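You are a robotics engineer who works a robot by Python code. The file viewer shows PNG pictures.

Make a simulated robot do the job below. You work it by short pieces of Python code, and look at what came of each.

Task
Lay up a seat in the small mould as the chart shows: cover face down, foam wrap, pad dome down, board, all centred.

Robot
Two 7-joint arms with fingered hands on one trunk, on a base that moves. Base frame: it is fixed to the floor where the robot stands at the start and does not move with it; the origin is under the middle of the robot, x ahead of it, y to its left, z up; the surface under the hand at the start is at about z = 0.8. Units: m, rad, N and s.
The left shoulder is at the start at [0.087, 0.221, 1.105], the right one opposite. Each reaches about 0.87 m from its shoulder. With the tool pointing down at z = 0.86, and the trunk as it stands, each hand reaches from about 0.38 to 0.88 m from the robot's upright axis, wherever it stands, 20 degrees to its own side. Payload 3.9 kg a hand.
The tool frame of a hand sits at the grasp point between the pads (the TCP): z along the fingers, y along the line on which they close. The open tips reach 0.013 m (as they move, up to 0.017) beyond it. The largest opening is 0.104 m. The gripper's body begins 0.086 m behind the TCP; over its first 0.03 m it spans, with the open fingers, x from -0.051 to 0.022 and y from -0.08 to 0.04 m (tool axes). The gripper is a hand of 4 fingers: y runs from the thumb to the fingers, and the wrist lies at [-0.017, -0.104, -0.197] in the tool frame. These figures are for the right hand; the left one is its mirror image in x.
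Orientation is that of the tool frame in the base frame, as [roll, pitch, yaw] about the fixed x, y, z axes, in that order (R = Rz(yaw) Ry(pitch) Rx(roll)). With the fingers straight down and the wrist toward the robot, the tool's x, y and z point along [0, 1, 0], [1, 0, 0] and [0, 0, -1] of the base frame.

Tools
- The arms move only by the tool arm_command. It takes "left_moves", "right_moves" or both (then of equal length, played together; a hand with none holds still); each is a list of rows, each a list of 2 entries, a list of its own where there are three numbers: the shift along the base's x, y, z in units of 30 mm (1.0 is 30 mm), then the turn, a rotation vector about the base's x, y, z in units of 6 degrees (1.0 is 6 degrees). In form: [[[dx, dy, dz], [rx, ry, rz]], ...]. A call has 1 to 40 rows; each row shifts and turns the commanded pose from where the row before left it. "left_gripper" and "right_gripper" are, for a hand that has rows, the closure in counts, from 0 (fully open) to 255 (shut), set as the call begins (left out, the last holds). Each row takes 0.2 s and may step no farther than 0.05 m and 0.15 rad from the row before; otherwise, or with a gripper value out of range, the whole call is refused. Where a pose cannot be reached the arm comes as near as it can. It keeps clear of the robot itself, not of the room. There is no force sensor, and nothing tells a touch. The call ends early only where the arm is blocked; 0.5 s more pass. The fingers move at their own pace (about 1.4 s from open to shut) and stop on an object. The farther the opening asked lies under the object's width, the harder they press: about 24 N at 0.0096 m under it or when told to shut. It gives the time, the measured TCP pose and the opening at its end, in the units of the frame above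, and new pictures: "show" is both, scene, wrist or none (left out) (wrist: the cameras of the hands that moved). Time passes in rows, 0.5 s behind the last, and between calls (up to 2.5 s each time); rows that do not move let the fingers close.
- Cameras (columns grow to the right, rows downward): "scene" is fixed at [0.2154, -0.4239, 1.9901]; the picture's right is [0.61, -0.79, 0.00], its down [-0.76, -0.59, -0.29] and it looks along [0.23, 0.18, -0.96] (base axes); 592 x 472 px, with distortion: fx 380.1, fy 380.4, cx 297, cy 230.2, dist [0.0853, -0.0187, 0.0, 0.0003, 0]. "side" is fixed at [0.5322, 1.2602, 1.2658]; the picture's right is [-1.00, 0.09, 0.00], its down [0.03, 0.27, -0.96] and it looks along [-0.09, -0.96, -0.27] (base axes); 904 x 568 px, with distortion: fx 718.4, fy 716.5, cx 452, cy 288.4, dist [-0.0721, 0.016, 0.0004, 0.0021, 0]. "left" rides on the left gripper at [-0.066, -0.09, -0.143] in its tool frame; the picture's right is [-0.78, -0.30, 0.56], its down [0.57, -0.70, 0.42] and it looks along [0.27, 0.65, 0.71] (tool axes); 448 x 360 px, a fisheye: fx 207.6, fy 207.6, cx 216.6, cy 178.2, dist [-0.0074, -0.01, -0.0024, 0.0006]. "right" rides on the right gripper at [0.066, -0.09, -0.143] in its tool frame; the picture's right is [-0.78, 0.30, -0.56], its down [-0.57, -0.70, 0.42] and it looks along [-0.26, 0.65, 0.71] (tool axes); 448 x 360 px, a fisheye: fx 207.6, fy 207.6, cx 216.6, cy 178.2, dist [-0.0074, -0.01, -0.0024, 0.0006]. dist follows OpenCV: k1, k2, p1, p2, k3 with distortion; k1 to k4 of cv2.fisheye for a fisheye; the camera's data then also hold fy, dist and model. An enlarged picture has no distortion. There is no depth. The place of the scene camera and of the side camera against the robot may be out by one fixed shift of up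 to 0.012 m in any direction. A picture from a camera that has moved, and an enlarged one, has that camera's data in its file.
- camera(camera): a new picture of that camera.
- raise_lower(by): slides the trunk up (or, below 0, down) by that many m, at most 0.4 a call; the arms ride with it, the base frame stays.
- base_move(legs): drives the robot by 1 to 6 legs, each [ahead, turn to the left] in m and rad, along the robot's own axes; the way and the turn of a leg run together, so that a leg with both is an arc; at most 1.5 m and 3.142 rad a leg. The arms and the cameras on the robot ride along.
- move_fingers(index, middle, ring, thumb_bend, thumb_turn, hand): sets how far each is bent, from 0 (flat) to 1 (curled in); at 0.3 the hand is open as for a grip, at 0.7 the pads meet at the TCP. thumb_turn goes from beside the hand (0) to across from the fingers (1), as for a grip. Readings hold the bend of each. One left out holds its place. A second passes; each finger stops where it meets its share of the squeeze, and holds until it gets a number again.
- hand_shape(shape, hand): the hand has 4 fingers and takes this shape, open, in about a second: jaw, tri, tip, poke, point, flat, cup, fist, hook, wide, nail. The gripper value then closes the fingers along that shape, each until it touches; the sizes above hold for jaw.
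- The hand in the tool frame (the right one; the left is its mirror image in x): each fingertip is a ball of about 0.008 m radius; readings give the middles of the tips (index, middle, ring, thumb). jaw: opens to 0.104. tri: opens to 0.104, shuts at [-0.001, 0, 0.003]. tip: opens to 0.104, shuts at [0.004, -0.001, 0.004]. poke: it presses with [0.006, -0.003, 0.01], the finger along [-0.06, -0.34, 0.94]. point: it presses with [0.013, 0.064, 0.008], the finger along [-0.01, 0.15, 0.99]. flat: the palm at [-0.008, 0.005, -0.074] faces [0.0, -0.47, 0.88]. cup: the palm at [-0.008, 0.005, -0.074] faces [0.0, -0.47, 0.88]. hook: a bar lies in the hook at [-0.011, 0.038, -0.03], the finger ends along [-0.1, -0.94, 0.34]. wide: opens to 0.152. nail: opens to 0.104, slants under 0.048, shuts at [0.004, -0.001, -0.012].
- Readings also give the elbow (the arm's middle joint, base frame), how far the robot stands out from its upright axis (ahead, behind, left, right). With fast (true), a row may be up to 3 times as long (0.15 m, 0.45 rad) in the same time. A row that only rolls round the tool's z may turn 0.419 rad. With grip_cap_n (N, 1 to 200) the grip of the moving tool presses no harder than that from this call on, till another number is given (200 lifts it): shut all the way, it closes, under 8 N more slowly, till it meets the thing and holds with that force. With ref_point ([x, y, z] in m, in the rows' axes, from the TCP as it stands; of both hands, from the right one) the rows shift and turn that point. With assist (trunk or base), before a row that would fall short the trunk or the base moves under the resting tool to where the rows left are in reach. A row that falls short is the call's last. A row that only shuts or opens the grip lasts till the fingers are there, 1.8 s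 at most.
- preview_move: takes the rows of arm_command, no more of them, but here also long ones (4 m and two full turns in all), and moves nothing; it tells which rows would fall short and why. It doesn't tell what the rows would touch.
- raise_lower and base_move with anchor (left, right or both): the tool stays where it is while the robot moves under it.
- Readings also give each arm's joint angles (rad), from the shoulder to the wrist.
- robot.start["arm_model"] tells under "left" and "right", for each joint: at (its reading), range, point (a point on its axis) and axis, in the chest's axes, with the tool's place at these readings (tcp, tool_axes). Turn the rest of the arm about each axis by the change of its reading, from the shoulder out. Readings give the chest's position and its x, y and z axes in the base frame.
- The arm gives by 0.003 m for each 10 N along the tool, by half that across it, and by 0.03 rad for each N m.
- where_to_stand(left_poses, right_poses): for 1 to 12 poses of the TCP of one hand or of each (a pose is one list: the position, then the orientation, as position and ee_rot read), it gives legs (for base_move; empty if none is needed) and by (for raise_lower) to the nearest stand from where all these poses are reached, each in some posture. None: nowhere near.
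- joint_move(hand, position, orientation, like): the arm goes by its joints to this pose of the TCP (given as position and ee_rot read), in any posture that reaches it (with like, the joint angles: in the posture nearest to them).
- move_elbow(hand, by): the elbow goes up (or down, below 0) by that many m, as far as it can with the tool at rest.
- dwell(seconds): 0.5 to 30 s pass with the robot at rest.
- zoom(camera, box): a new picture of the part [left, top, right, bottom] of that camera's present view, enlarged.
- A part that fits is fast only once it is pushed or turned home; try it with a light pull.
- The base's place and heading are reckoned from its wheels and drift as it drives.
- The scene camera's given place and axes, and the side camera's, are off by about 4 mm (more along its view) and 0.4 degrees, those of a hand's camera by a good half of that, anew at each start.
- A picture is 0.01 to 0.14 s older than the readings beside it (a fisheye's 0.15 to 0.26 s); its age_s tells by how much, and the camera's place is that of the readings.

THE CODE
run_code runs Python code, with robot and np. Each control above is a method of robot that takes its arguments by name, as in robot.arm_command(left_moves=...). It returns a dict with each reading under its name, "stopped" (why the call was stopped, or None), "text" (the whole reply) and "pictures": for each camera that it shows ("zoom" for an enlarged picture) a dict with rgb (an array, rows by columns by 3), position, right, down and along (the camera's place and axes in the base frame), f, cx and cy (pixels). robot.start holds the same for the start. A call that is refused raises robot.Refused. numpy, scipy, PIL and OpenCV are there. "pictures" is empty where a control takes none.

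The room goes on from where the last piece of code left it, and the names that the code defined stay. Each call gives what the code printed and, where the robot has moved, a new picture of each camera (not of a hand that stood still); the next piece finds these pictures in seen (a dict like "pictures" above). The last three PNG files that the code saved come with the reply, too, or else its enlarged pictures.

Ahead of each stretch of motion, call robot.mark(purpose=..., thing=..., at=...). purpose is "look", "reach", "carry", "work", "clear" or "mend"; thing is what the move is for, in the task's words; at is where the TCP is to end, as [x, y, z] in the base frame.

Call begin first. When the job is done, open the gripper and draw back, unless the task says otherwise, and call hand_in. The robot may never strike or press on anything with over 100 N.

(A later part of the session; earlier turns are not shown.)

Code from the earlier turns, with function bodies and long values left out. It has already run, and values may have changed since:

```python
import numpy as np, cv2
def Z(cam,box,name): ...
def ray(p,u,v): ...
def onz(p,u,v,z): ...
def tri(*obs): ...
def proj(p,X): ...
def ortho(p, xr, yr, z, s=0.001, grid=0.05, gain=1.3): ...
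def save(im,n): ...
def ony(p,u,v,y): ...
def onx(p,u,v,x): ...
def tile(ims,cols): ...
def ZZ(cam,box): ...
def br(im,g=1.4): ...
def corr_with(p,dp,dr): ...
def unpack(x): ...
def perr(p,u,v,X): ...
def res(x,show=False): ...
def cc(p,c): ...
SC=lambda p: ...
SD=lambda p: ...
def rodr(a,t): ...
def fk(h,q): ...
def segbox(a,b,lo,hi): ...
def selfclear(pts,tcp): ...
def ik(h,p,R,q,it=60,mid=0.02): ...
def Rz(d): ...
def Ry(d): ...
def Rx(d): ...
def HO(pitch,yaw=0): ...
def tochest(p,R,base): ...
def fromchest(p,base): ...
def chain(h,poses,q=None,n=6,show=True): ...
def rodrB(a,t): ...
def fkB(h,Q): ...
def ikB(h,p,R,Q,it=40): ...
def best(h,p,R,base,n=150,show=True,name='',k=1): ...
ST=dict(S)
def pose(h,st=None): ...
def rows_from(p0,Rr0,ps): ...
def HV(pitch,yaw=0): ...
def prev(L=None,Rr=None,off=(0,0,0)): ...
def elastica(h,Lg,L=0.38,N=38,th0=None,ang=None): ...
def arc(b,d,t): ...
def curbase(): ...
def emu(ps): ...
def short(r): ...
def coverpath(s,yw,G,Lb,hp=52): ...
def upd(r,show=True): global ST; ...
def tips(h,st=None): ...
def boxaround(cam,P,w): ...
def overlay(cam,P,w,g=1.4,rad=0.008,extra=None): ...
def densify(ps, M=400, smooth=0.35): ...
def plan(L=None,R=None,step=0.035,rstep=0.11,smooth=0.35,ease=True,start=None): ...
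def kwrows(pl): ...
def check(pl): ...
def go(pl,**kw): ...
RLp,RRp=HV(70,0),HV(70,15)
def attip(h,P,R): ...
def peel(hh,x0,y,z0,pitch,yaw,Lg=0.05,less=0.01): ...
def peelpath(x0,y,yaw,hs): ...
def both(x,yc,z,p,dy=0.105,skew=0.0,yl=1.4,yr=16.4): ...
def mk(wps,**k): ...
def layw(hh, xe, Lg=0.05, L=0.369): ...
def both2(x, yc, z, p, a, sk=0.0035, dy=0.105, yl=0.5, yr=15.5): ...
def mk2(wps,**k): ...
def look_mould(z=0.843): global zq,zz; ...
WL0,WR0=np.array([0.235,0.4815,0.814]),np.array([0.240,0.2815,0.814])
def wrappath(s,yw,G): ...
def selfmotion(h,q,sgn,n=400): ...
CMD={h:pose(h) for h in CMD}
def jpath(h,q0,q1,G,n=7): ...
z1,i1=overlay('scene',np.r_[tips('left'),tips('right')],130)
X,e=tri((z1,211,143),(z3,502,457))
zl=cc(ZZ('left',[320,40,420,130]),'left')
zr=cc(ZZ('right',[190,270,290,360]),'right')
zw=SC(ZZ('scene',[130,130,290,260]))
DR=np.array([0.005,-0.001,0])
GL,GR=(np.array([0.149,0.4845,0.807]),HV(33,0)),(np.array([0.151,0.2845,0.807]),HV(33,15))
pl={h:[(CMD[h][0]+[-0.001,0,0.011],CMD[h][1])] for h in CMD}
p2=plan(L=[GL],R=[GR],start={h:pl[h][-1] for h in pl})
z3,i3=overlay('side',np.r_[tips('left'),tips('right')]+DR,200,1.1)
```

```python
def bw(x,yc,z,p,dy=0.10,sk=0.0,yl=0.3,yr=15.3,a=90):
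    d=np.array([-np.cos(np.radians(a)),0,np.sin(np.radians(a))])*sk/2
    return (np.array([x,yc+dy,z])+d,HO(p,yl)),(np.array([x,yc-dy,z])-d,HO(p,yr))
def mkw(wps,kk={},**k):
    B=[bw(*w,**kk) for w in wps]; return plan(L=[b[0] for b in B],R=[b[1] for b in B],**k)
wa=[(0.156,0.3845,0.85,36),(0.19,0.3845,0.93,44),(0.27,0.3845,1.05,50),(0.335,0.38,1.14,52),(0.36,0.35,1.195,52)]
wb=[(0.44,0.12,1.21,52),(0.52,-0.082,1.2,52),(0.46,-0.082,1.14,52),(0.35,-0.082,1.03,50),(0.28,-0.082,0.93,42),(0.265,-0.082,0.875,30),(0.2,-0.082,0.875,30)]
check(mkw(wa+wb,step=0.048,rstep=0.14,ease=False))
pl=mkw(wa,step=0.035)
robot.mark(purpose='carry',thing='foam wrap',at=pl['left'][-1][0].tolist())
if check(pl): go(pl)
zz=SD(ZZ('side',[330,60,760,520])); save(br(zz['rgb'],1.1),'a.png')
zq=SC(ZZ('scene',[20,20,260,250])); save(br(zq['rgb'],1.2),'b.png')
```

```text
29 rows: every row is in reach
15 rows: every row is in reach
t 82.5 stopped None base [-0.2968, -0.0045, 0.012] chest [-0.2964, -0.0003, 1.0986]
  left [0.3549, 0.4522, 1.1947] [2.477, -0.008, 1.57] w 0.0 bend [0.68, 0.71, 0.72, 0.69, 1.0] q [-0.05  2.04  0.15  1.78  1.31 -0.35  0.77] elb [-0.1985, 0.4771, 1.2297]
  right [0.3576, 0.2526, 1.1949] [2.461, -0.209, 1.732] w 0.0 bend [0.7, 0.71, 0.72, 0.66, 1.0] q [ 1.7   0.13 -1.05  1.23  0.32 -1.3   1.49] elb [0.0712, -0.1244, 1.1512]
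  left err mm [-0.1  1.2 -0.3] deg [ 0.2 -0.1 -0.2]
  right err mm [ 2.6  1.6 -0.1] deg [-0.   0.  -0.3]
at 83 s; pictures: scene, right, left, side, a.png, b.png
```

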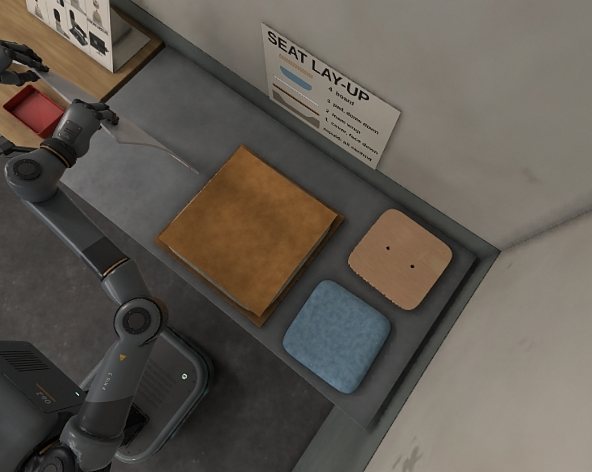

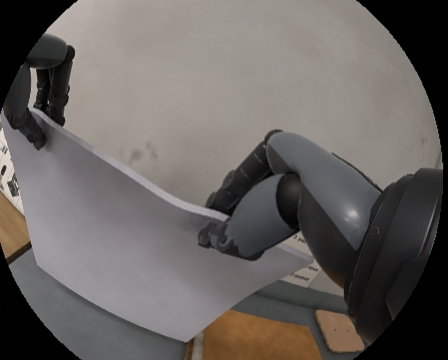

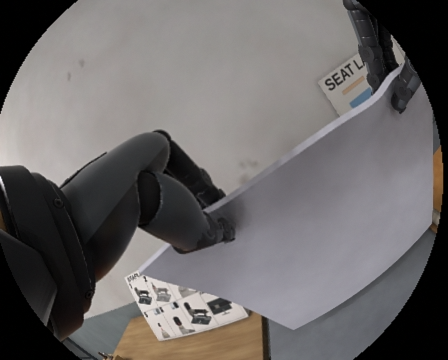

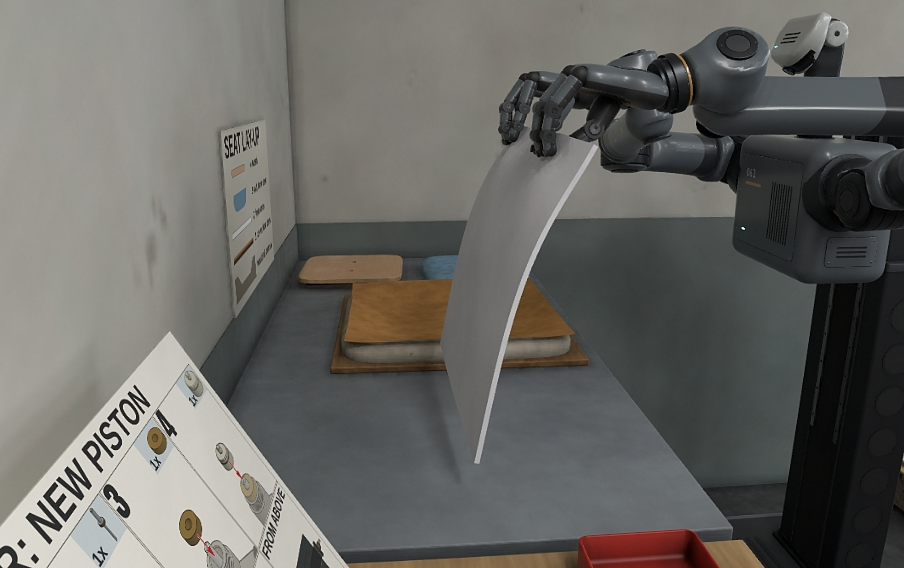

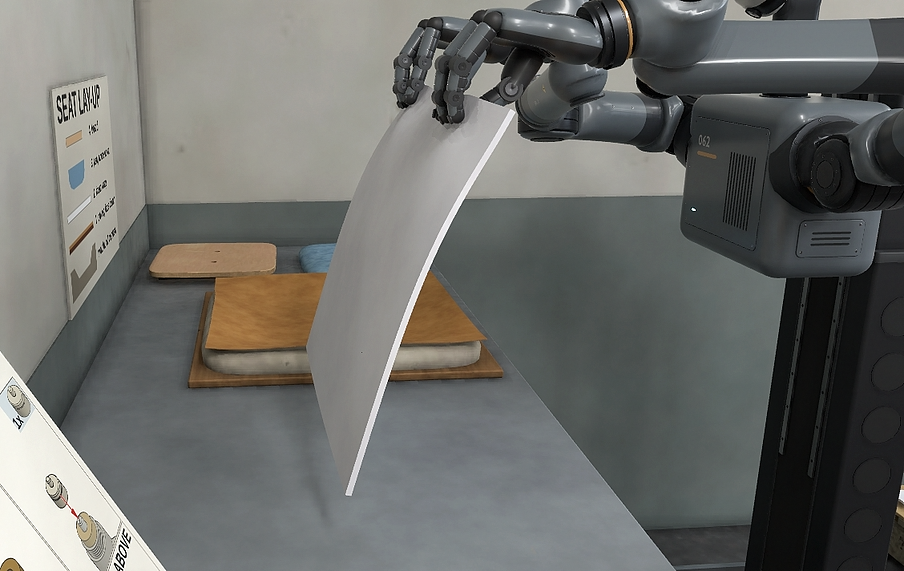

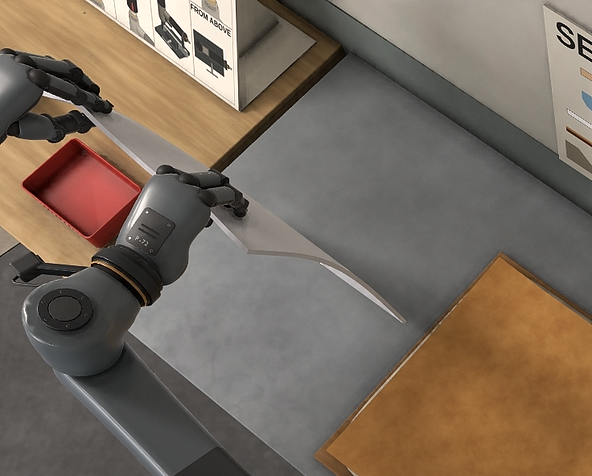

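```python
br_,e=tri((zz,307,348),(zq,403,321)); print('bottom right',br_,e)
print('top right',tri((zq,248,253),(zz,421,88)))
yl_=br_[1]+0.38
prof=[(514,111),(490,150),(462,203),(432,258),(405,322),(385,382),(366,438),(349,495)]
PP=np.array([ony(zz,u,v,yl_) for u,v in prof]); print(PP); print('len',np.linalg.norm(np.diff(PP,axis=0),axis=1).sum())
def shape(hh,Lg,ang,L,th0=None):
    th,X=elastica(hh,Lg,L=L,N=35,th0=th0,ang=np.radians(ang)); ds=L/35
    return th,np.c_[np.r_[0,np.cumsum(np.cos(th))*ds],hh-np.r_[0,np.cumsum(np.sin(th))*ds]]
print('tcp',pose('left')[0]+DR,pose('right')[0]+DR)
for Lg in(0.09,0.11,0.13,0.15):
    for ang in(46,52):
        th,C=shape(0.6,Lg,ang,0.345); print(Lg,ang,'end',np.round(C[-1]-C[0],3),'angle',round(np.degrees(th[-1])),'mid',np.round(C[17]-C[0],3))
```

```text
bottom right [0.4608 0.1558 0.8575] [np.float64(0.01917628765179702), np.float64(0.019176287651797144)]
top right (array([0.3339, 0.1676, 1.2024]), [np.float64(0.0021632675983140445), np.float64(0.002163267598313978)])
[[0.3255 0.5358 1.2031]
 [0.3443 0.5358 1.1708]
 [0.3665 0.5358 1.1259]
 [0.3911 0.5358 1.0779]
 [0.4135 0.5358 1.0201]
 [0.4305 0.5358 0.9638]
 [0.4471 0.5358 0.9095]
 [0.4625 0.5358 0.8522]]
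len 0.37837452750016165
tcp [0.3599 0.4512 1.1947] [0.3626 0.2516 1.1949]
0.09 46 end [ 0.038 -0.338] angle 89 mid [ 0.035 -0.161]
0.09 52 end [ 0.033 -0.34 ] angle 89 mid [ 0.03  -0.163]
0.11 46 end [ 0.053 -0.337] angle 87 mid [ 0.043 -0.16 ]
0.11 52 end [ 0.046 -0.339] angle 88 mid [ 0.037 -0.162]
0.13 46 end [ 0.068 -0.335] angle 85 mid [ 0.05  -0.158]
0.13 52 end [ 0.059 -0.337] angle 85 mid [ 0.043 -0.161]
0.15 46 end [ 0.084 -0.332] angle 82 mid [ 0.056 -0.157]
0.15 52 end [ 0.072 -0.335] angle 83 mid [ 0.048 -0.16 ]
at 83 s; pictures: none, as the robot has not moved
```

```python
zz=SD(ZZ('side',[330,60,760,520])); save(br(zz['rgb'],1.1),'a.png')
zq=SC(ZZ('scene',[20,20,260,250])); save(br(zq['rgb'],1.2),'b.png')
zz2=SD(ZZ('side',[330,60,760,520])); print(np.abs(zz2['rgb'].astype(int)-zz['rgb']).mean())
zr=cc(ZZ('right',[20,220,240,360]),'right'); zl=cc(ZZ('left',[240,200,448,360]),'left'); save(br(tile([zl['rgb'],zr['rgb']],2),1.3),'c.png')
```

```text
0.8023172615449788
at 84 s; pictures: a.png, b.png, c.png
```

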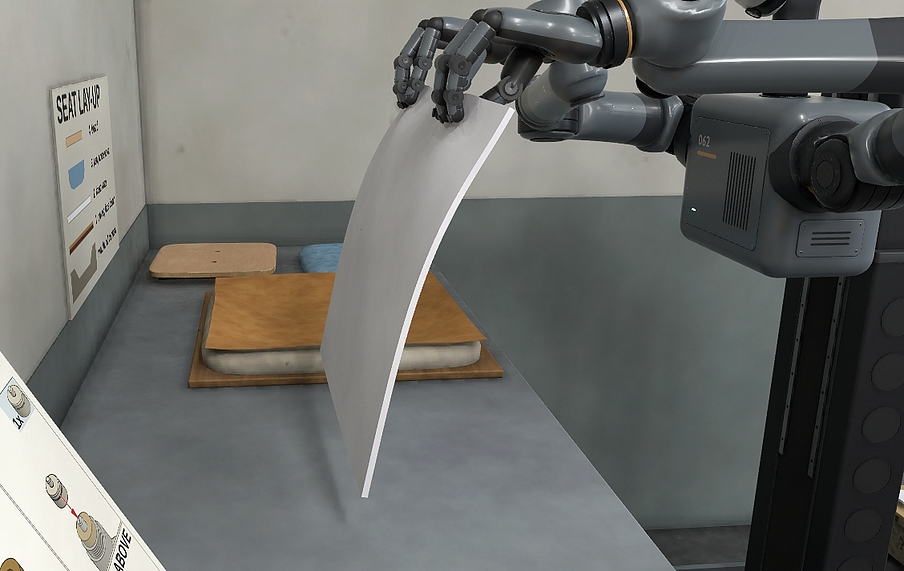

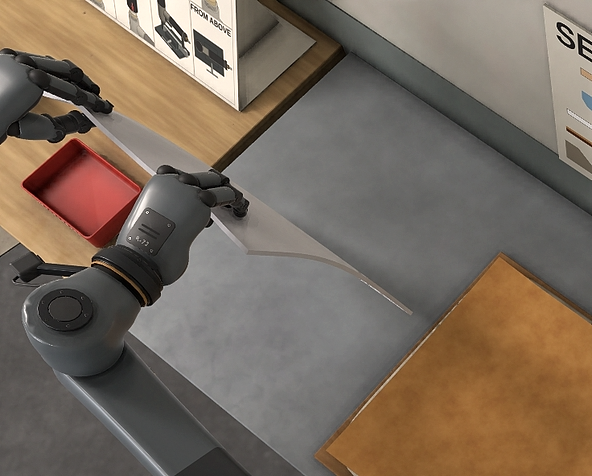

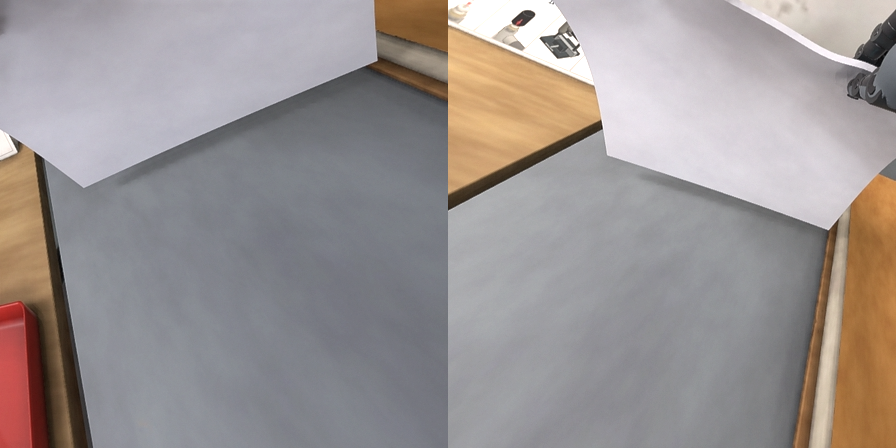

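```python
br_,e=tri((zz,321,352),(zq,411,313)); print('bottom right',br_,e)
print('with hand cams', tri((zz,365,497),(corr_with(zl,DR,np.zeros(3)),85,188),(corr_with(zr,DR,np.zeros(3)),608-448,155)),tri((zz,321,352),(corr_with(zl,DR,np.zeros(3)),377,61),(corr_with(zr,DR,np.zeros(3)),829-448,230)))
Lw=0.355
for Lg in(0.14,0.16):
    th=None; print(Lg)
    for hh,ang in((0.6,52),(0.345,52),(0.335,52),(0.32,52),(0.30,52),(0.26,52),(0.22,50),(0.18,48),(0.14,45),(0.10,40),(0.06,33),(0.03,28)):
        th,C=shape(hh,Lg,ang,Lw,th); print('  h',hh,ang,'reach',np.round(C[-1]-C[0],3),'end angle',round(np.degrees(th[-1])))
```

```text
bottom right [0.4603 0.1571 0.8548] [np.float64(0.0007913072303563445), np.float64(0.0007913072303562559)]
with hand cams (array([0.4473, 0.535 , 0.8488]), [np.float64(8.637130049040977e-05), np.float64(0.00135499740907083), np.float64(0.001426952869535485)]) (array([0.4609, 0.1552, 0.854 ]), [np.float64(0.00026524416130150794), np.float64(0.0020751920262940633), np.float64(0.0021119242745984428)])
0.14
  h 0.6 52 reach [ 0.064 -0.347] end angle 85
  h 0.345 52 reach [ 0.071 -0.346] end angle 83
  h 0.335 52 reach [ 0.108 -0.337] end angle 73
  h 0.32 52 reach [ 0.147 -0.323] end angle 62
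  h 0.3 52 reach [ 0.182 -0.303] end angle 50
  h 0.26 52 reach [ 0.23  -0.263] end angle 33
  h 0.22 50 reach [ 0.264 -0.223] end angle 19
  h 0.18 48 reach [ 0.289 -0.183] end angle 8
  h 0.14 45 reach [ 0.309 -0.141] end angle 1
  h 0.1 40 reach [ 0.328 -0.1  ] end angle 0
  h 0.06 33 reach [ 0.343 -0.06 ] end angle 0
  h 0.03 28 reach [ 0.351 -0.03 ] end angle 0
0.16
  h 0.6 52 reach [ 0.077 -0.345] end angle 82
  h 0.345 52 reach [ 0.077 -0.345] end angle 82
  h 0.335 52 reach [ 0.11  -0.337] end angle 74
  h 0.32 52 reach [ 0.148 -0.323] end angle 64
  h 0.3 52 reach [ 0.184 -0.303] end angle 53
  h 0.26 52 reach [ 0.233 -0.264] end angle 36
  h 0.22 50 reach [ 0.268 -0.224] end angle 24
  h 0.18 48 reach [ 0.293 -0.183] end angle 13
  h 0.14 45 reach [ 0.313 -0.142] end angle 4
  h 0.1 40 reach [ 0.33  -0.101] end angle 0
  h 0.06 33 reach [ 0.344 -0.06 ] end angle 0
  h 0.03 28 reach [ 0.351 -0.03 ] end angle 0
at 84 s; pictures: none, as the robot has not moved
```

```python
def bw2(x,yc,z,p,a=90,dy=0.10,sk=0.003,yl=0.8,yr=15.8,dp=3):
    d=np.array([-np.cos(np.radians(a)),0,np.sin(np.radians(a))])*sk/2
    return (np.array([x,yc+dy,z])+d,HO(p,yl)),(np.array([x,yc-dy,z])-d,HO(p+dp,yr))
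def mkw2(wps,**k):
    B=[bw2(*w) for w in wps]; return plan(L=[b[0] for b in B],R=[b[1] for b in B],**k)
wb=[(0.368,0.335,1.226,51),(0.46,0.08,1.226,51),(0.514,-0.06,1.22,51),(0.519,-0.082,1.212,51)]
tab=[(0.343,0.093,51,90),(0.335,0.113,51,85),(0.32,0.15,51,80),(0.30,0.184,51,70),(0.26,0.232,51,60),(0.22,0.266,49,55),(0.18,0.291,47,50),(0.14,0.311,44,45),(0.10,0.328,39,40),(0.06,0.341,32,30),(0.035,0.347,26,20)]
wc=[(0.613-rch,-0.082,0.851+hh,p,a) for hh,rch,p,a in tab]
check(mkw2(wb+wc,step=0.045))
pl=mkw2(wb,step=0.032)
robot.mark(purpose='carry',thing='foam wrap',at=[0.26,0.018,0.885])
if check(pl): go(pl)
```

```text
22 rows: left hand would fall short: row 7, 8, 9, 10, 11, 21, 22 (row 7: joint 1, 2 at its end (1 is at the shoulder); short by 0.01 m and 0.0 rad
16 rows: left hand would fall short: row 10, 11, 12, 13, 14, 15, 16 (row 10: joint 1, 2 at its end (1 is at the shoulder); short by 0.023 m and 0.0 rad; the last pose is in reach with the trunk moved by 0.05 m
at 84 s; pictures: scene, side
```

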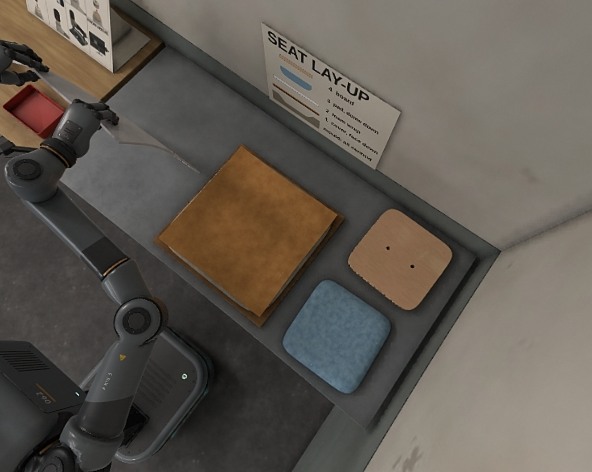

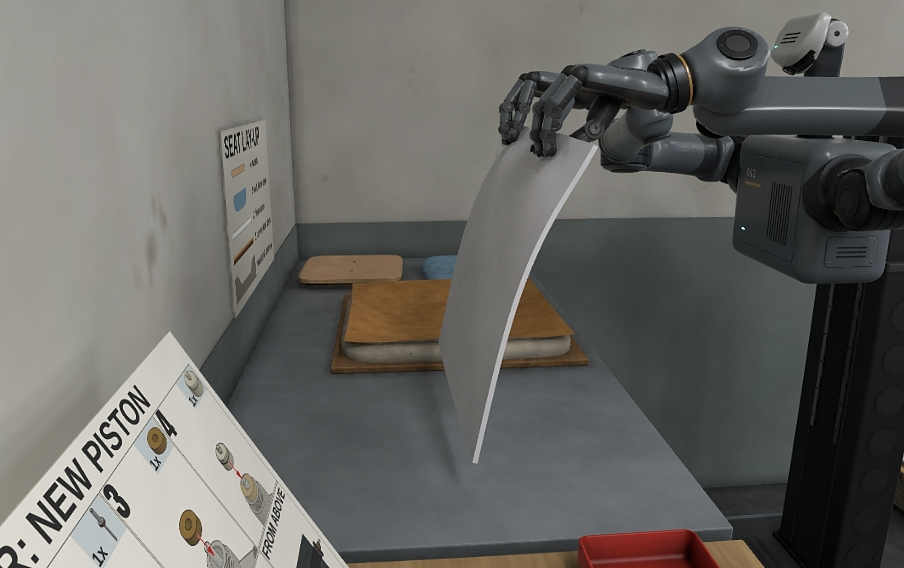

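```python
zz=SD(ZZ('side',[320,230,480,380])); save(br(zz['rgb'],1.1),'a.png')
zq=SC(ZZ('scene',[190,110,370,260])); save(br(zq['rgb'],1.2),'b.png')
print(proj(zz,[[0.613,0.108,0.868],[0.613,-0.272,0.868]]),proj(zq,[[0.613,0.108,0.868],[0.613,-0.272,0.868]]))
```

```text
[[251.5453 380.0928]
 [285.0058 166.6253]] [[170.6661 111.1478]
 [469.1494 323.1348]]
at 84 s; pictures: a.png, b.png
```

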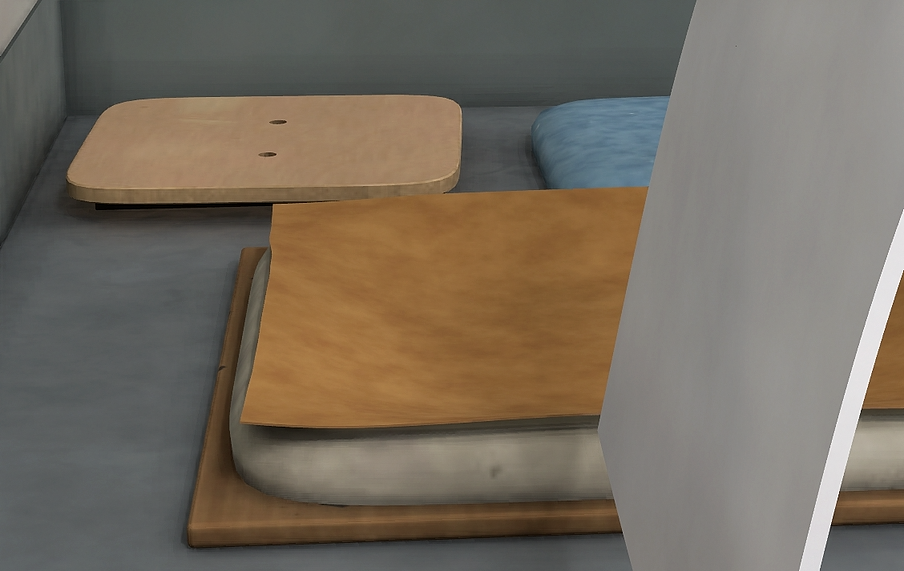

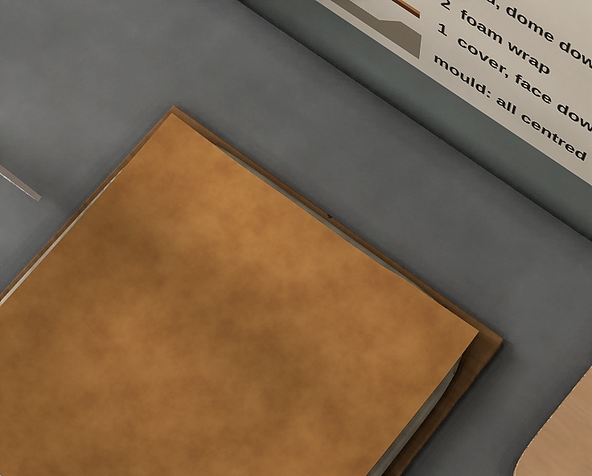

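```python
G=curbase()
o=selfmotion('left',ST['left_joint angles'],-1,n=120)
for q_,e in o[::15]+[o[-1]]: print(np.round(q_,2),np.round(fromchest(e,G),3))
for wb_ in ([(0.40,0.34,1.226,51),(0.47,0.24,1.226,51),(0.514,-0.04,1.22,51),(0.519,-0.082,1.212,51)],
            [(0.42,0.345,1.222,51),(0.48,0.28,1.222,51),(0.519,0.05,1.22,51),(0.519,-0.082,1.212,51)]):
    check(mkw2(wb_,step=0.032)); check(mkw2(wb_+wc,step=0.04))
```

```text
[-0.07  2.04  0.18  1.78  1.3  -0.35  0.77] [-0.199  0.479  1.233]
[-0.36  1.99  0.51  1.76  1.29 -0.4   0.73] [-0.196  0.485  1.219]
[-0.67  1.97  0.83  1.74  1.27 -0.42  0.71] [-0.195  0.487  1.214]
[-0.99  1.97  1.15  1.73  1.26 -0.43  0.7 ] [-0.194  0.487  1.211]
[-1.15  1.97  1.32  1.72  1.24 -0.44  0.7 ] [-0.194  0.487  1.21 ]
17 rows: left hand would fall short: row 9, 10, 11, 12, 13, 14, 15, 16, 17 (row 9: joint 1, 2 at its end (1 is at the shoulder); short by 0.02 m and 0.0 rad; the last pose is in reach with the trunk moved by 0.05 m
25 rows: left hand would fall short: row 7, 8, 9, 10, 11, 12, 13, 25 (row 7: joint 1, 2 at its end (1 is at the shoulder); short by 0.011 m and 0.0 rad
18 rows: left hand would fall short: row 9, 10, 11, 12, 13, 14, 15, 16, 17, 18 (row 9: joint 1, 2 at its end (1 is at the shoulder); short by 0.031 m and 0.0 rad; the last pose is in reach with the trunk moved by 0.05 m
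26 rows: left hand would fall short: row 7, 8, 9, 10, 11, 12, 13, 14, 26 (row 7: joint 1, 2 at its end (1 is at the shoulder); short by 0.02 m and 0.0 rad
at 84 s; pictures: scene, side
```

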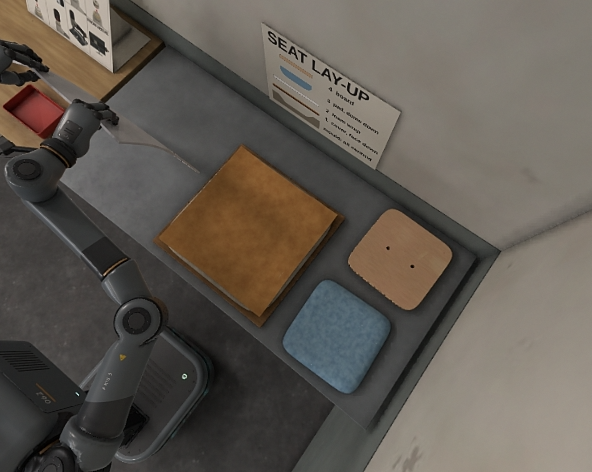

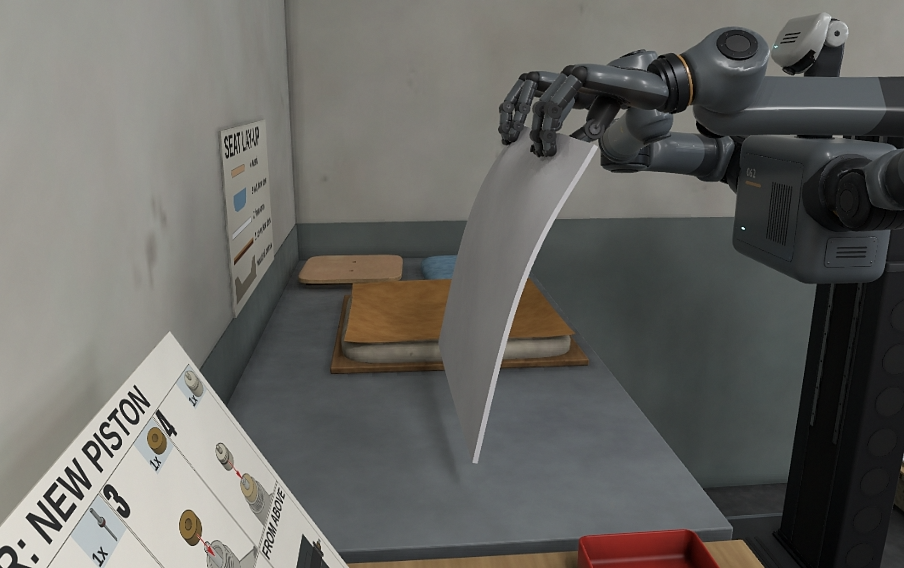

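```python
o=selfmotion('left',ST['left_joint angles'],1,n=200)
for q_,e in o[::12]+[o[-1]]: print(np.round(q_,2),np.round(fromchest(e,G),3))
def pv(wps,bases):
    B=[bw2(*w) for w in wps]
    L=[(b[0][0]-DR,b[0][1],g) for b,g in zip(B,bases)]; Rr=[(b[1][0]-DR,b[1][1],g) for b,g in zip(B,bases)]
    return short(prev(emu(L),emu(Rr)))
for dz,dx in((0.04,0),(0.07,0),(0.1,0),(0.0,0.05),(0.05,0.05)):
    G2=(G[0]+dx,G[1],G[2],G[3]+dz)
    w=[(0.361,0.351,1.195,52)]+wb+wc[::2]
    print(dz,dx,pv(w,[G2]*len(w)))
```

```text
[-0.04  2.05  0.13  1.79  1.31 -0.34  0.78] [-0.199  0.479  1.233]
[ 0.03  2.22 -0.07  1.79  1.3  -0.18  0.92] [-0.202  0.457  1.27 ]
[ 0.01  2.32 -0.15  1.78  1.13 -0.05  1.17] [-0.201  0.439  1.292]
[-0.    2.34 -0.19  1.75  0.89  0.    1.42] [-0.2    0.436  1.295]
[-0.01  2.33 -0.21  1.71  0.63  0.04  1.67] [-0.199  0.437  1.293]
[-0.02  2.31 -0.2   1.67  0.37  0.08  1.91] [-0.198  0.441  1.289]
[-0.03  2.29 -0.18  1.62  0.11  0.12  2.15] [-0.198  0.445  1.284]
[-0.05  2.25 -0.14  1.56 -0.15  0.16  2.38] [-0.196  0.451  1.276]
[-0.07  2.2  -0.06  1.51 -0.41  0.21  2.59] [-0.195  0.459  1.266]
[-0.13  2.13  0.07  1.46 -0.66  0.27  2.78] [-0.193  0.467  1.252]
[-0.27  2.07  0.29  1.43 -0.86  0.33  2.91] [-0.19   0.475  1.237]
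[-0.48  2.03  0.54  1.4  -0.97  0.37  2.96] [-0.188  0.48   1.227]
[-0.71  2.02  0.81  1.38 -1.04  0.4   2.99] [-0.187  0.482  1.22 ]
[-0.83  2.01  0.94  1.37 -1.07  0.41  3.  ] [-0.186  0.483  1.218]
0.04 0 left hand would fall short: row 3, 4, 5, 6, 7, 8, 9, 10, 11 (row 3: joint 1, 2 at its end (1 is at the shoulder); short by 0.019 m and 0.0 rad
0.07 0 left hand would fall short: row 3, 4, 5, 6, 7, 8, 9, 10, 11 (row 3: joint 1, 2 at its end (1 is at the shoulder); short by 0.019 m and 0.0 rad
0.1 0 left hand would fall short: row 3, 4, 5, 6, 7, 8, 9, 10, 11 (row 3: joint 1, 2 at its end (1 is at the shoulder); short by 0.02 m and 0.0 rad
0.0 0.05 left hand would fall short: row 4, 5, 6, 7, 8, 9, 10, 11 (row 4: joint 2 at its end (1 is at the shoulder); short by 0.126 m and 0.0 rad
0.05 0.05 every row is in reach
at 84 s; pictures: scene, side
```

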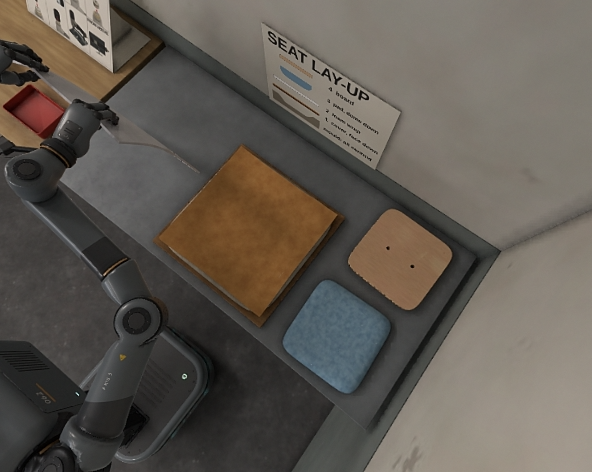

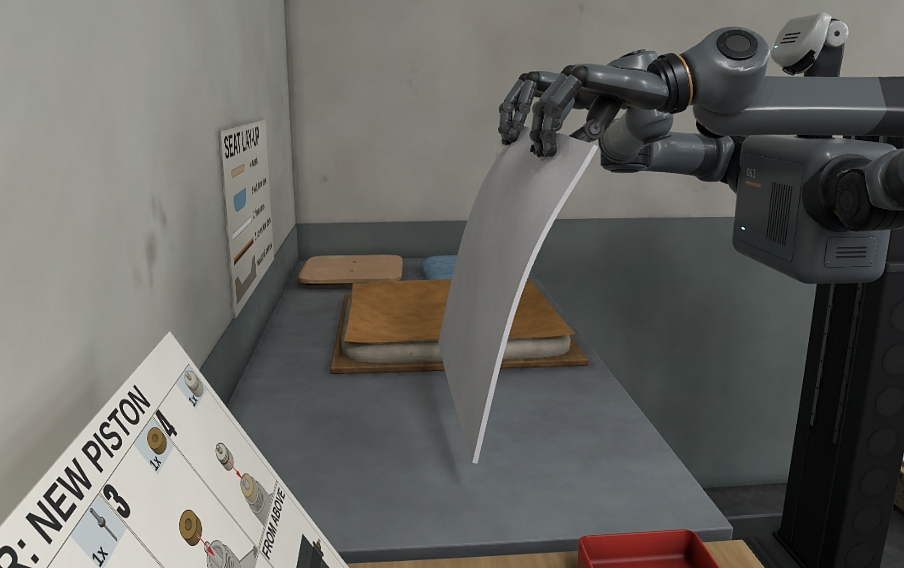

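```python
for xh in(0.33,0.31,0.29):
    q=np.array(ST['left_joint angles'])[None]; p0,Rr0=pose('left'); p1=np.array([xh,0.45,1.222])-DR
    for s_ in np.linspace(0,1,6)[1:]:
        pc,Rc=tochest(p0+s_*(p1-p0),Rr0,G); q,err,pts=ikB('left',pc,Rc,q,it=10)
    print(xh,np.round(q,2))
    o=selfmotion('left',q[0],-1,n=90)
    for q_,e in o[::15]+[o[-1]]: print('   ',np.round(q_,2),np.round(fromchest(e,G),3))
for xh in(0.32,0.30,0.28):
    wb_=[(xh,0.345,1.222,51),(xh+0.01,0.22,1.226,51),(0.42,0.0,1.226,51),(0.50,-0.075,1.22,51),(0.519,-0.082,1.212,51)]
    print(xh,end=' '); check(mkw2(wb_+wc,step=0.035))
```

```text
0.33 [[ 0.07  1.78  0.31  1.84  1.3  -0.67  0.57]]
    [ 0.09  1.77  0.3   1.85  1.29 -0.68  0.57] [-0.199  0.504  1.169]
    [ 0.35  1.54  0.21  1.86  1.18 -0.88  0.48] [-0.168  0.508  1.115]
    [ 0.52  1.26  0.25  1.86  1.02 -1.12  0.35] [-0.119  0.492  1.057]
    [ 0.66  0.99  0.32  1.85  0.85 -1.33  0.2 ] [-0.064  0.454  1.014]
    [ 0.82  0.73  0.43  1.83  0.65 -1.51  0.02] [-0.012  0.4    0.995]
    [ 0.98  0.51  0.55  1.8   0.42 -1.64 -0.19] [0.032 0.338 1.   ]
    [ 1.15  0.33  0.7   1.77  0.2  -1.71 -0.39] [0.061 0.281 1.023]
0.31 [[ 0.02  1.66  0.45  1.9   1.25 -0.79  0.53]]
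    [ 0.04  1.65  0.44  1.91  1.25 -0.8   0.53] [-0.201  0.51   1.137]
    [ 0.31  1.42  0.34  1.92  1.13 -1.    0.43] [-0.164  0.508  1.084]
    [ 0.51  1.16  0.35  1.91  0.98 -1.23  0.3 ] [-0.111  0.484  1.032]
    [ 0.68  0.9   0.41  1.9   0.8  -1.44  0.14] [-0.053  0.439  0.998]
    [ 0.84  0.65  0.5   1.88  0.59 -1.61 -0.04] [-0.     0.382  0.988]
    [ 1.02  0.44  0.62  1.86  0.36 -1.72 -0.25] [0.041 0.319 1.002]
    [ 1.2   0.28  0.76  1.82  0.13 -1.77 -0.46] [0.067 0.264 1.032]
0.29 [[-0.02  1.57  0.56  1.96  1.23 -0.87  0.5 ]]
    [ 0.    1.56  0.55  1.96  1.23 -0.88  0.5 ] [-0.206  0.513  1.114]
    [ 0.28  1.35  0.44  1.97  1.11 -1.09  0.4 ] [-0.165  0.506  1.063]
    [ 0.49  1.09  0.42  1.97  0.96 -1.32  0.27] [-0.108  0.478  1.016]
    [ 0.68  0.84  0.47  1.96  0.77 -1.52  0.11] [-0.048  0.43   0.988]
    [ 0.86  0.61  0.55  1.94  0.56 -1.68 -0.08] [0.005 0.371 0.984]
    [ 1.04  0.41  0.66  1.91  0.32 -1.79 -0.29] [0.046 0.309 1.003]
    [ 1.23  0.25  0.8   1.88  0.09 -1.83 -0.5 ] [0.07  0.255 1.037]
0.32 29 rows: left hand would fall short: row 11, 12, 13, 14, 15, 16, 23, 24, 25, 26, 27, 28, 29 (row 11: joint 2 at its end (1 is at the shoulder); short by 0.005 m and 0.0 rad
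0.3 30 rows: left hand would fall short: row 12, 13, 14, 15, 16, 17, 24, 25, 26, 27, 28, 29, 30 (row 12: joint 2 at its end (1 is at the shoulder); short by 0.012 m and 0.0 rad
0.28 31 rows: every row is in reach
at 84 s; pictures: scene, side
```

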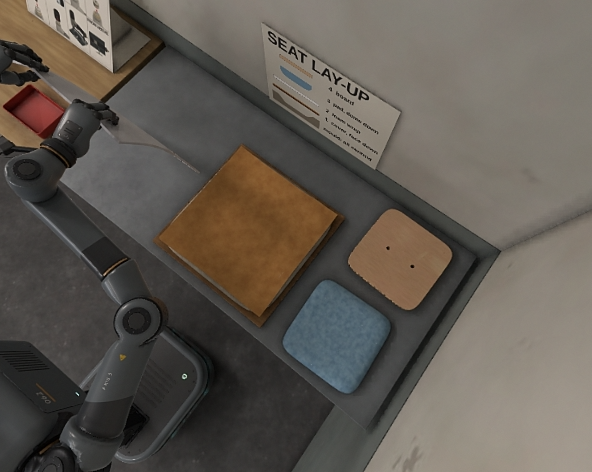

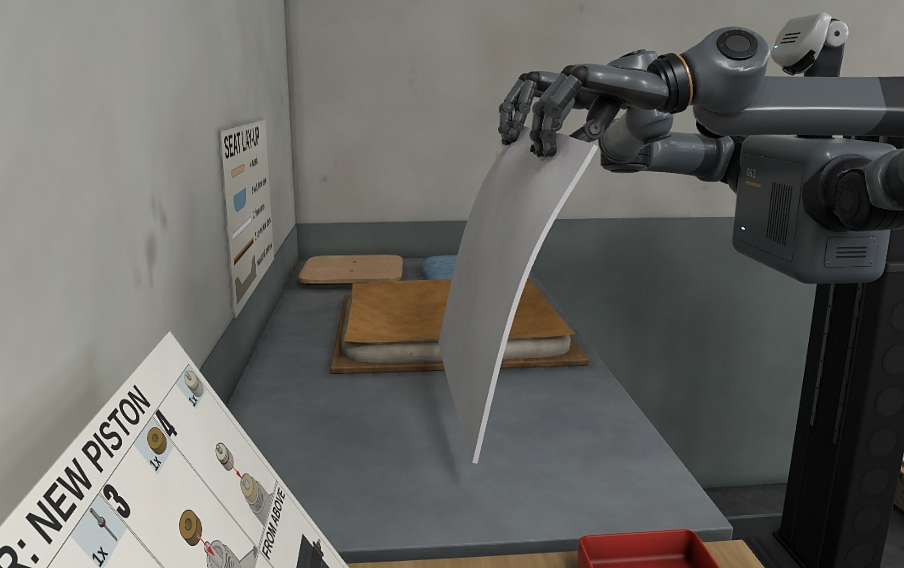

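```python
pl=mkw2([(0.315,0.345,1.222,51)],step=0.02)
robot.mark(purpose='carry',thing='foam wrap',at=[0.26,0.018,0.885])
if check(pl): go(pl)
G=curbase()
wb=[(0.35,0.25,1.226,51),(0.46,0.04,1.226,51),(0.514,-0.065,1.22,51),(0.519,-0.082,1.212,51)]
ok=check(mkw2(wb+wc,step=0.035))
o=selfmotion('left',ST['left_joint angles'],-1,n=60)
for q_,e in o[::15]+[o[-1]]: print('   ',np.round(q_,2),np.round(fromchest(e,G),3))
```

```text
4 rows: every row is in reach
t 84.8 stopped None base [-0.2968, -0.0045, 0.012] chest [-0.2951, -0.0012, 1.0991]
  left [0.3098, 0.4474, 1.222] [2.46, -0.008, 1.58] w 0.0 bend [0.68, 0.71, 0.72, 0.69, 1.0] q [ 0.04  1.66  0.43  1.92  1.21 -0.77  0.58] elb [-0.198, 0.5104, 1.1356]
  right [0.3114, 0.2471, 1.2192] [2.49, -0.222, 1.733] w 0.0 bend [0.7, 0.71, 0.72, 0.66, 1.0] q [ 1.72  0.16 -1.    1.38  0.37 -1.44  1.48] elb [0.0729, -0.1345, 1.1582]
  left err mm [-0.2  1.4 -1.5] deg [-0.2 -0.1  0. ]
  right err mm [ 1.4  1.1 -1.3] deg [ 0.  -0.3 -0.2]
28 rows: every row is in reach
    [ 0.06  1.65  0.42  1.92  1.2  -0.78  0.57] [-0.199  0.509  1.138]
    [ 0.32  1.42  0.32  1.93  1.09 -0.99  0.46] [-0.162  0.506  1.084]
    [ 0.51  1.15  0.33  1.92  0.95 -1.22  0.32] [-0.108  0.482  1.031]
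    [ 0.67  0.89  0.39  1.91  0.77 -1.42  0.16] [-0.051  0.437  0.996]
    [ 0.83  0.66  0.48  1.9   0.58 -1.58 -0.02] [-0.002  0.382  0.986]
at 85 s; pictures: scene, right, left, side
```

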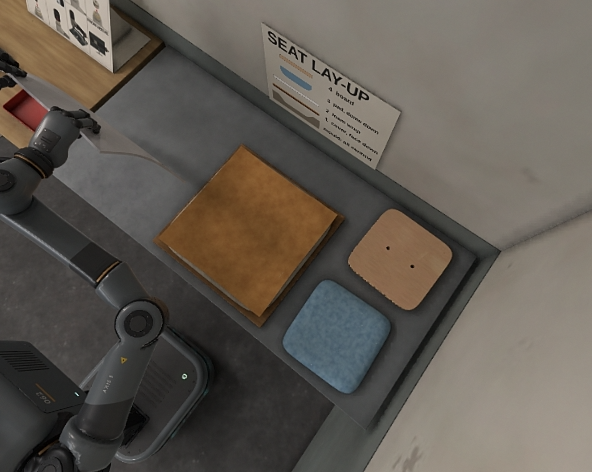

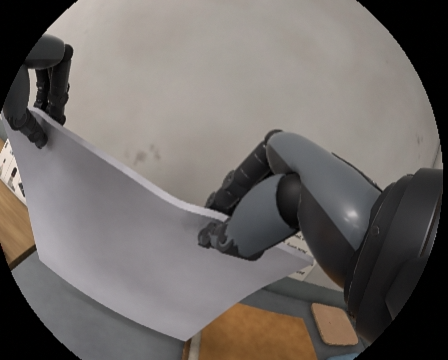

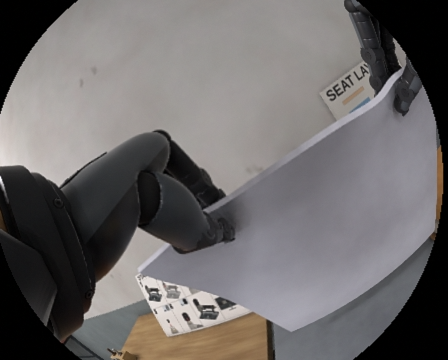

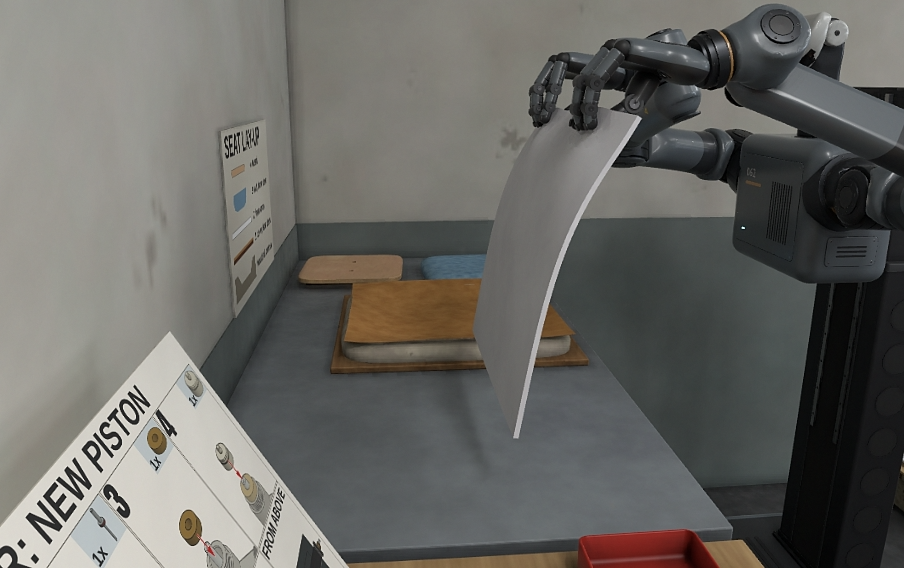

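```python
pl=mkw2(wb,step=0.032)
robot.mark(purpose='carry',thing='foam wrap',at=[0.26,0.018,0.885])
if check(pl): go(pl)
```

```text
16 rows: every row is in reach
t 89.6 stopped None base [-0.2968, -0.0045, 0.012] chest [-0.295, -0.0005, 1.101]
  left [0.516, 0.0192, 1.2117] [2.462, -0.01, 1.579] w 0.0 bend [0.68, 0.71, 0.72, 0.69, 1.0] q [ 1.53  0.45 -0.86  1.13  0.32 -1.11  0.99] elb [0.0821, 0.2371, 1.1324]
  right [0.515, -0.18, 1.2096] [2.49, -0.222, 1.735] w 0.0 bend [0.7, 0.71, 0.72, 0.66, 1.0] q [ 1.3   0.89 -0.68  1.36  0.82 -0.86  0.77] elb [0.0432, -0.3704, 1.1168]
  left err mm [ 2.   0.2 -1.8] deg [-0.   0.1 -0. ]
  right err mm [ 1.   1.  -0.9] deg [ 0.  -0.3 -0.1]
at 90 s; pictures: scene, right, left, side
```

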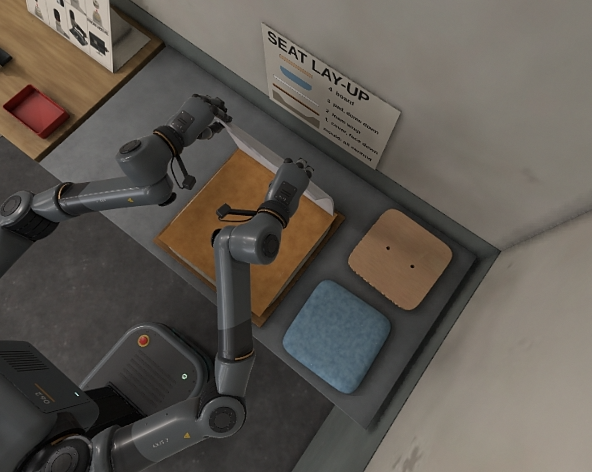

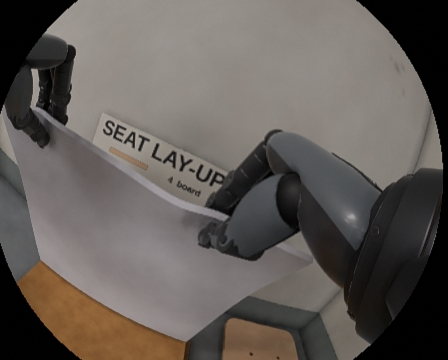

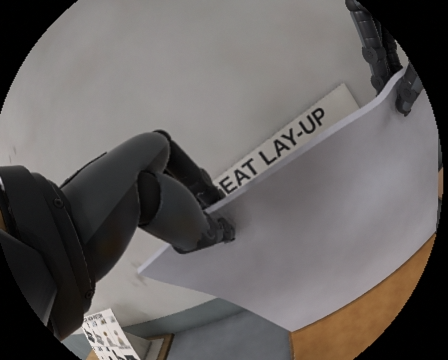

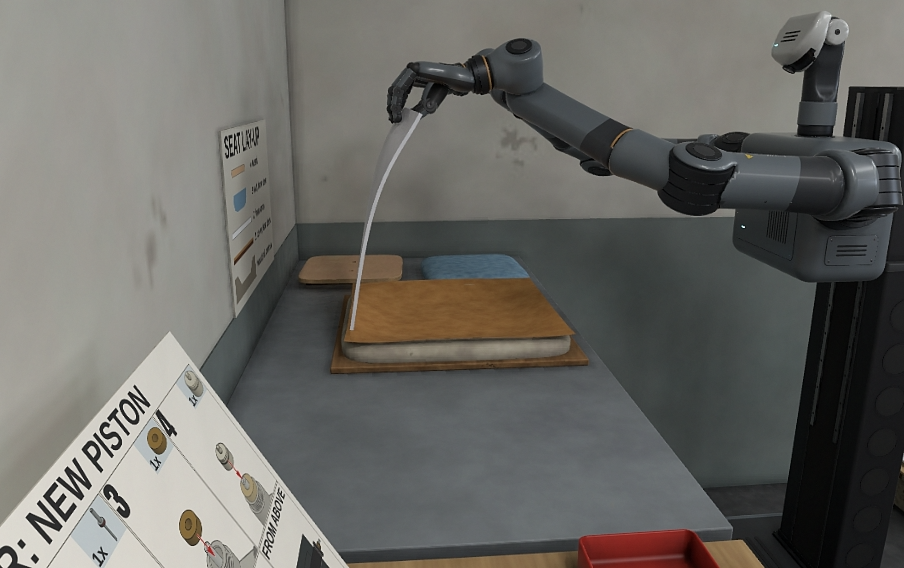

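```python
zz=SD(ZZ('side',[320,230,480,380])); save(br(zz['rgb'],1.1),'a.png')
zq=SC(ZZ('scene',[190,110,370,260])); save(br(zq['rgb'],1.2),'b.png')
print(proj(zz,[[0.613,0.108,0.868],[0.613,-0.272,0.868]]),proj(zq,[[0.613,0.108,0.868],[0.613,-0.272,0.868]]))
```

```text
[[251.5453 380.0928]
 [285.0058 166.6253]] [[170.6661 111.1478]
 [469.1494 323.1348]]
at 90 s; pictures: a.png, b.png
```

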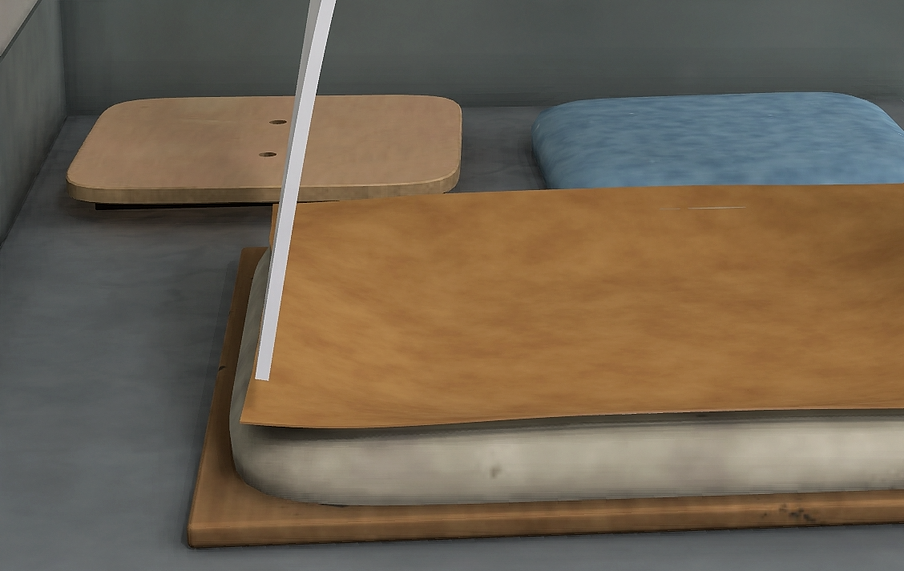

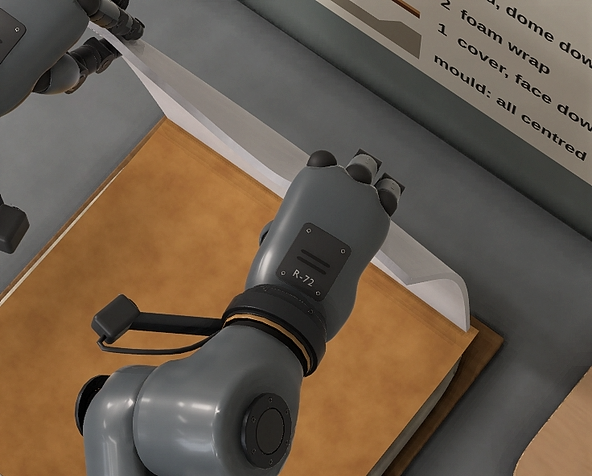

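```python
print(tri((zz,262,380),(zq,167,116)),onz(zq,467,329,0.868))
wc=[(0.616-rch,-0.082,0.851+hh,p,a) for hh,rch,p,a in tab]
pl0=mkw2([(0.524,-0.082,1.203,51),wc[0]],step=0.012,ease=False,smooth=0)
B=[bw2(*w) for w in wc[1:-1]]
p2=plan(L=[b[0] for b in B],R=[b[1] for b in B],step=0.028,start={h:pl0[h][-1] for h in pl0})
pl={h:pl0[h]+p2[h] for h in pl0}
robot.mark(purpose='carry',thing='foam wrap',at=[0.26,0.018,0.885])
if check(pl): go(pl)
look_mould(0.853)
```

```text
(array([0.6075, 0.1077, 0.8676]), [np.float64(0.0009462322727143277), np.float64(0.0009462322727141909)]) [ 0.6068 -0.2739  0.868 ]
18 rows: every row is in reach
t 94.5 stopped None base [-0.2968, -0.0045, 0.012] chest [-0.2957, 0.0003, 1.1012]
  left [0.2695, 0.0177, 0.9105] [2.126, -0.009, 1.582] w 0.0 bend [0.66, 0.71, 0.71, 0.69, 1.0] q [ 0.74  0.72 -1.35  1.97 -0.82 -1.44  1.74] elb [-0.0247, 0.3683, 0.9393]
  right [0.2707, -0.1796, 0.9105] [2.164, -0.153, 1.794] w 0.0 bend [0.69, 0.71, 0.72, 0.66, 1.0] q [-0.19  0.58 -0.31  2.11 -0.78 -0.28  1.39] elb [-0.2516, -0.3725, 0.8515]
  left err mm [ 0.8 -1.3 -1.2] deg [ 0.1 -0.2 -0. ]
  right err mm [-0.6  1.4  0.3] deg [-0.2 -0.  -0.3]
at 95 s; pictures: scene, right, left, side, a.png, b.png
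```

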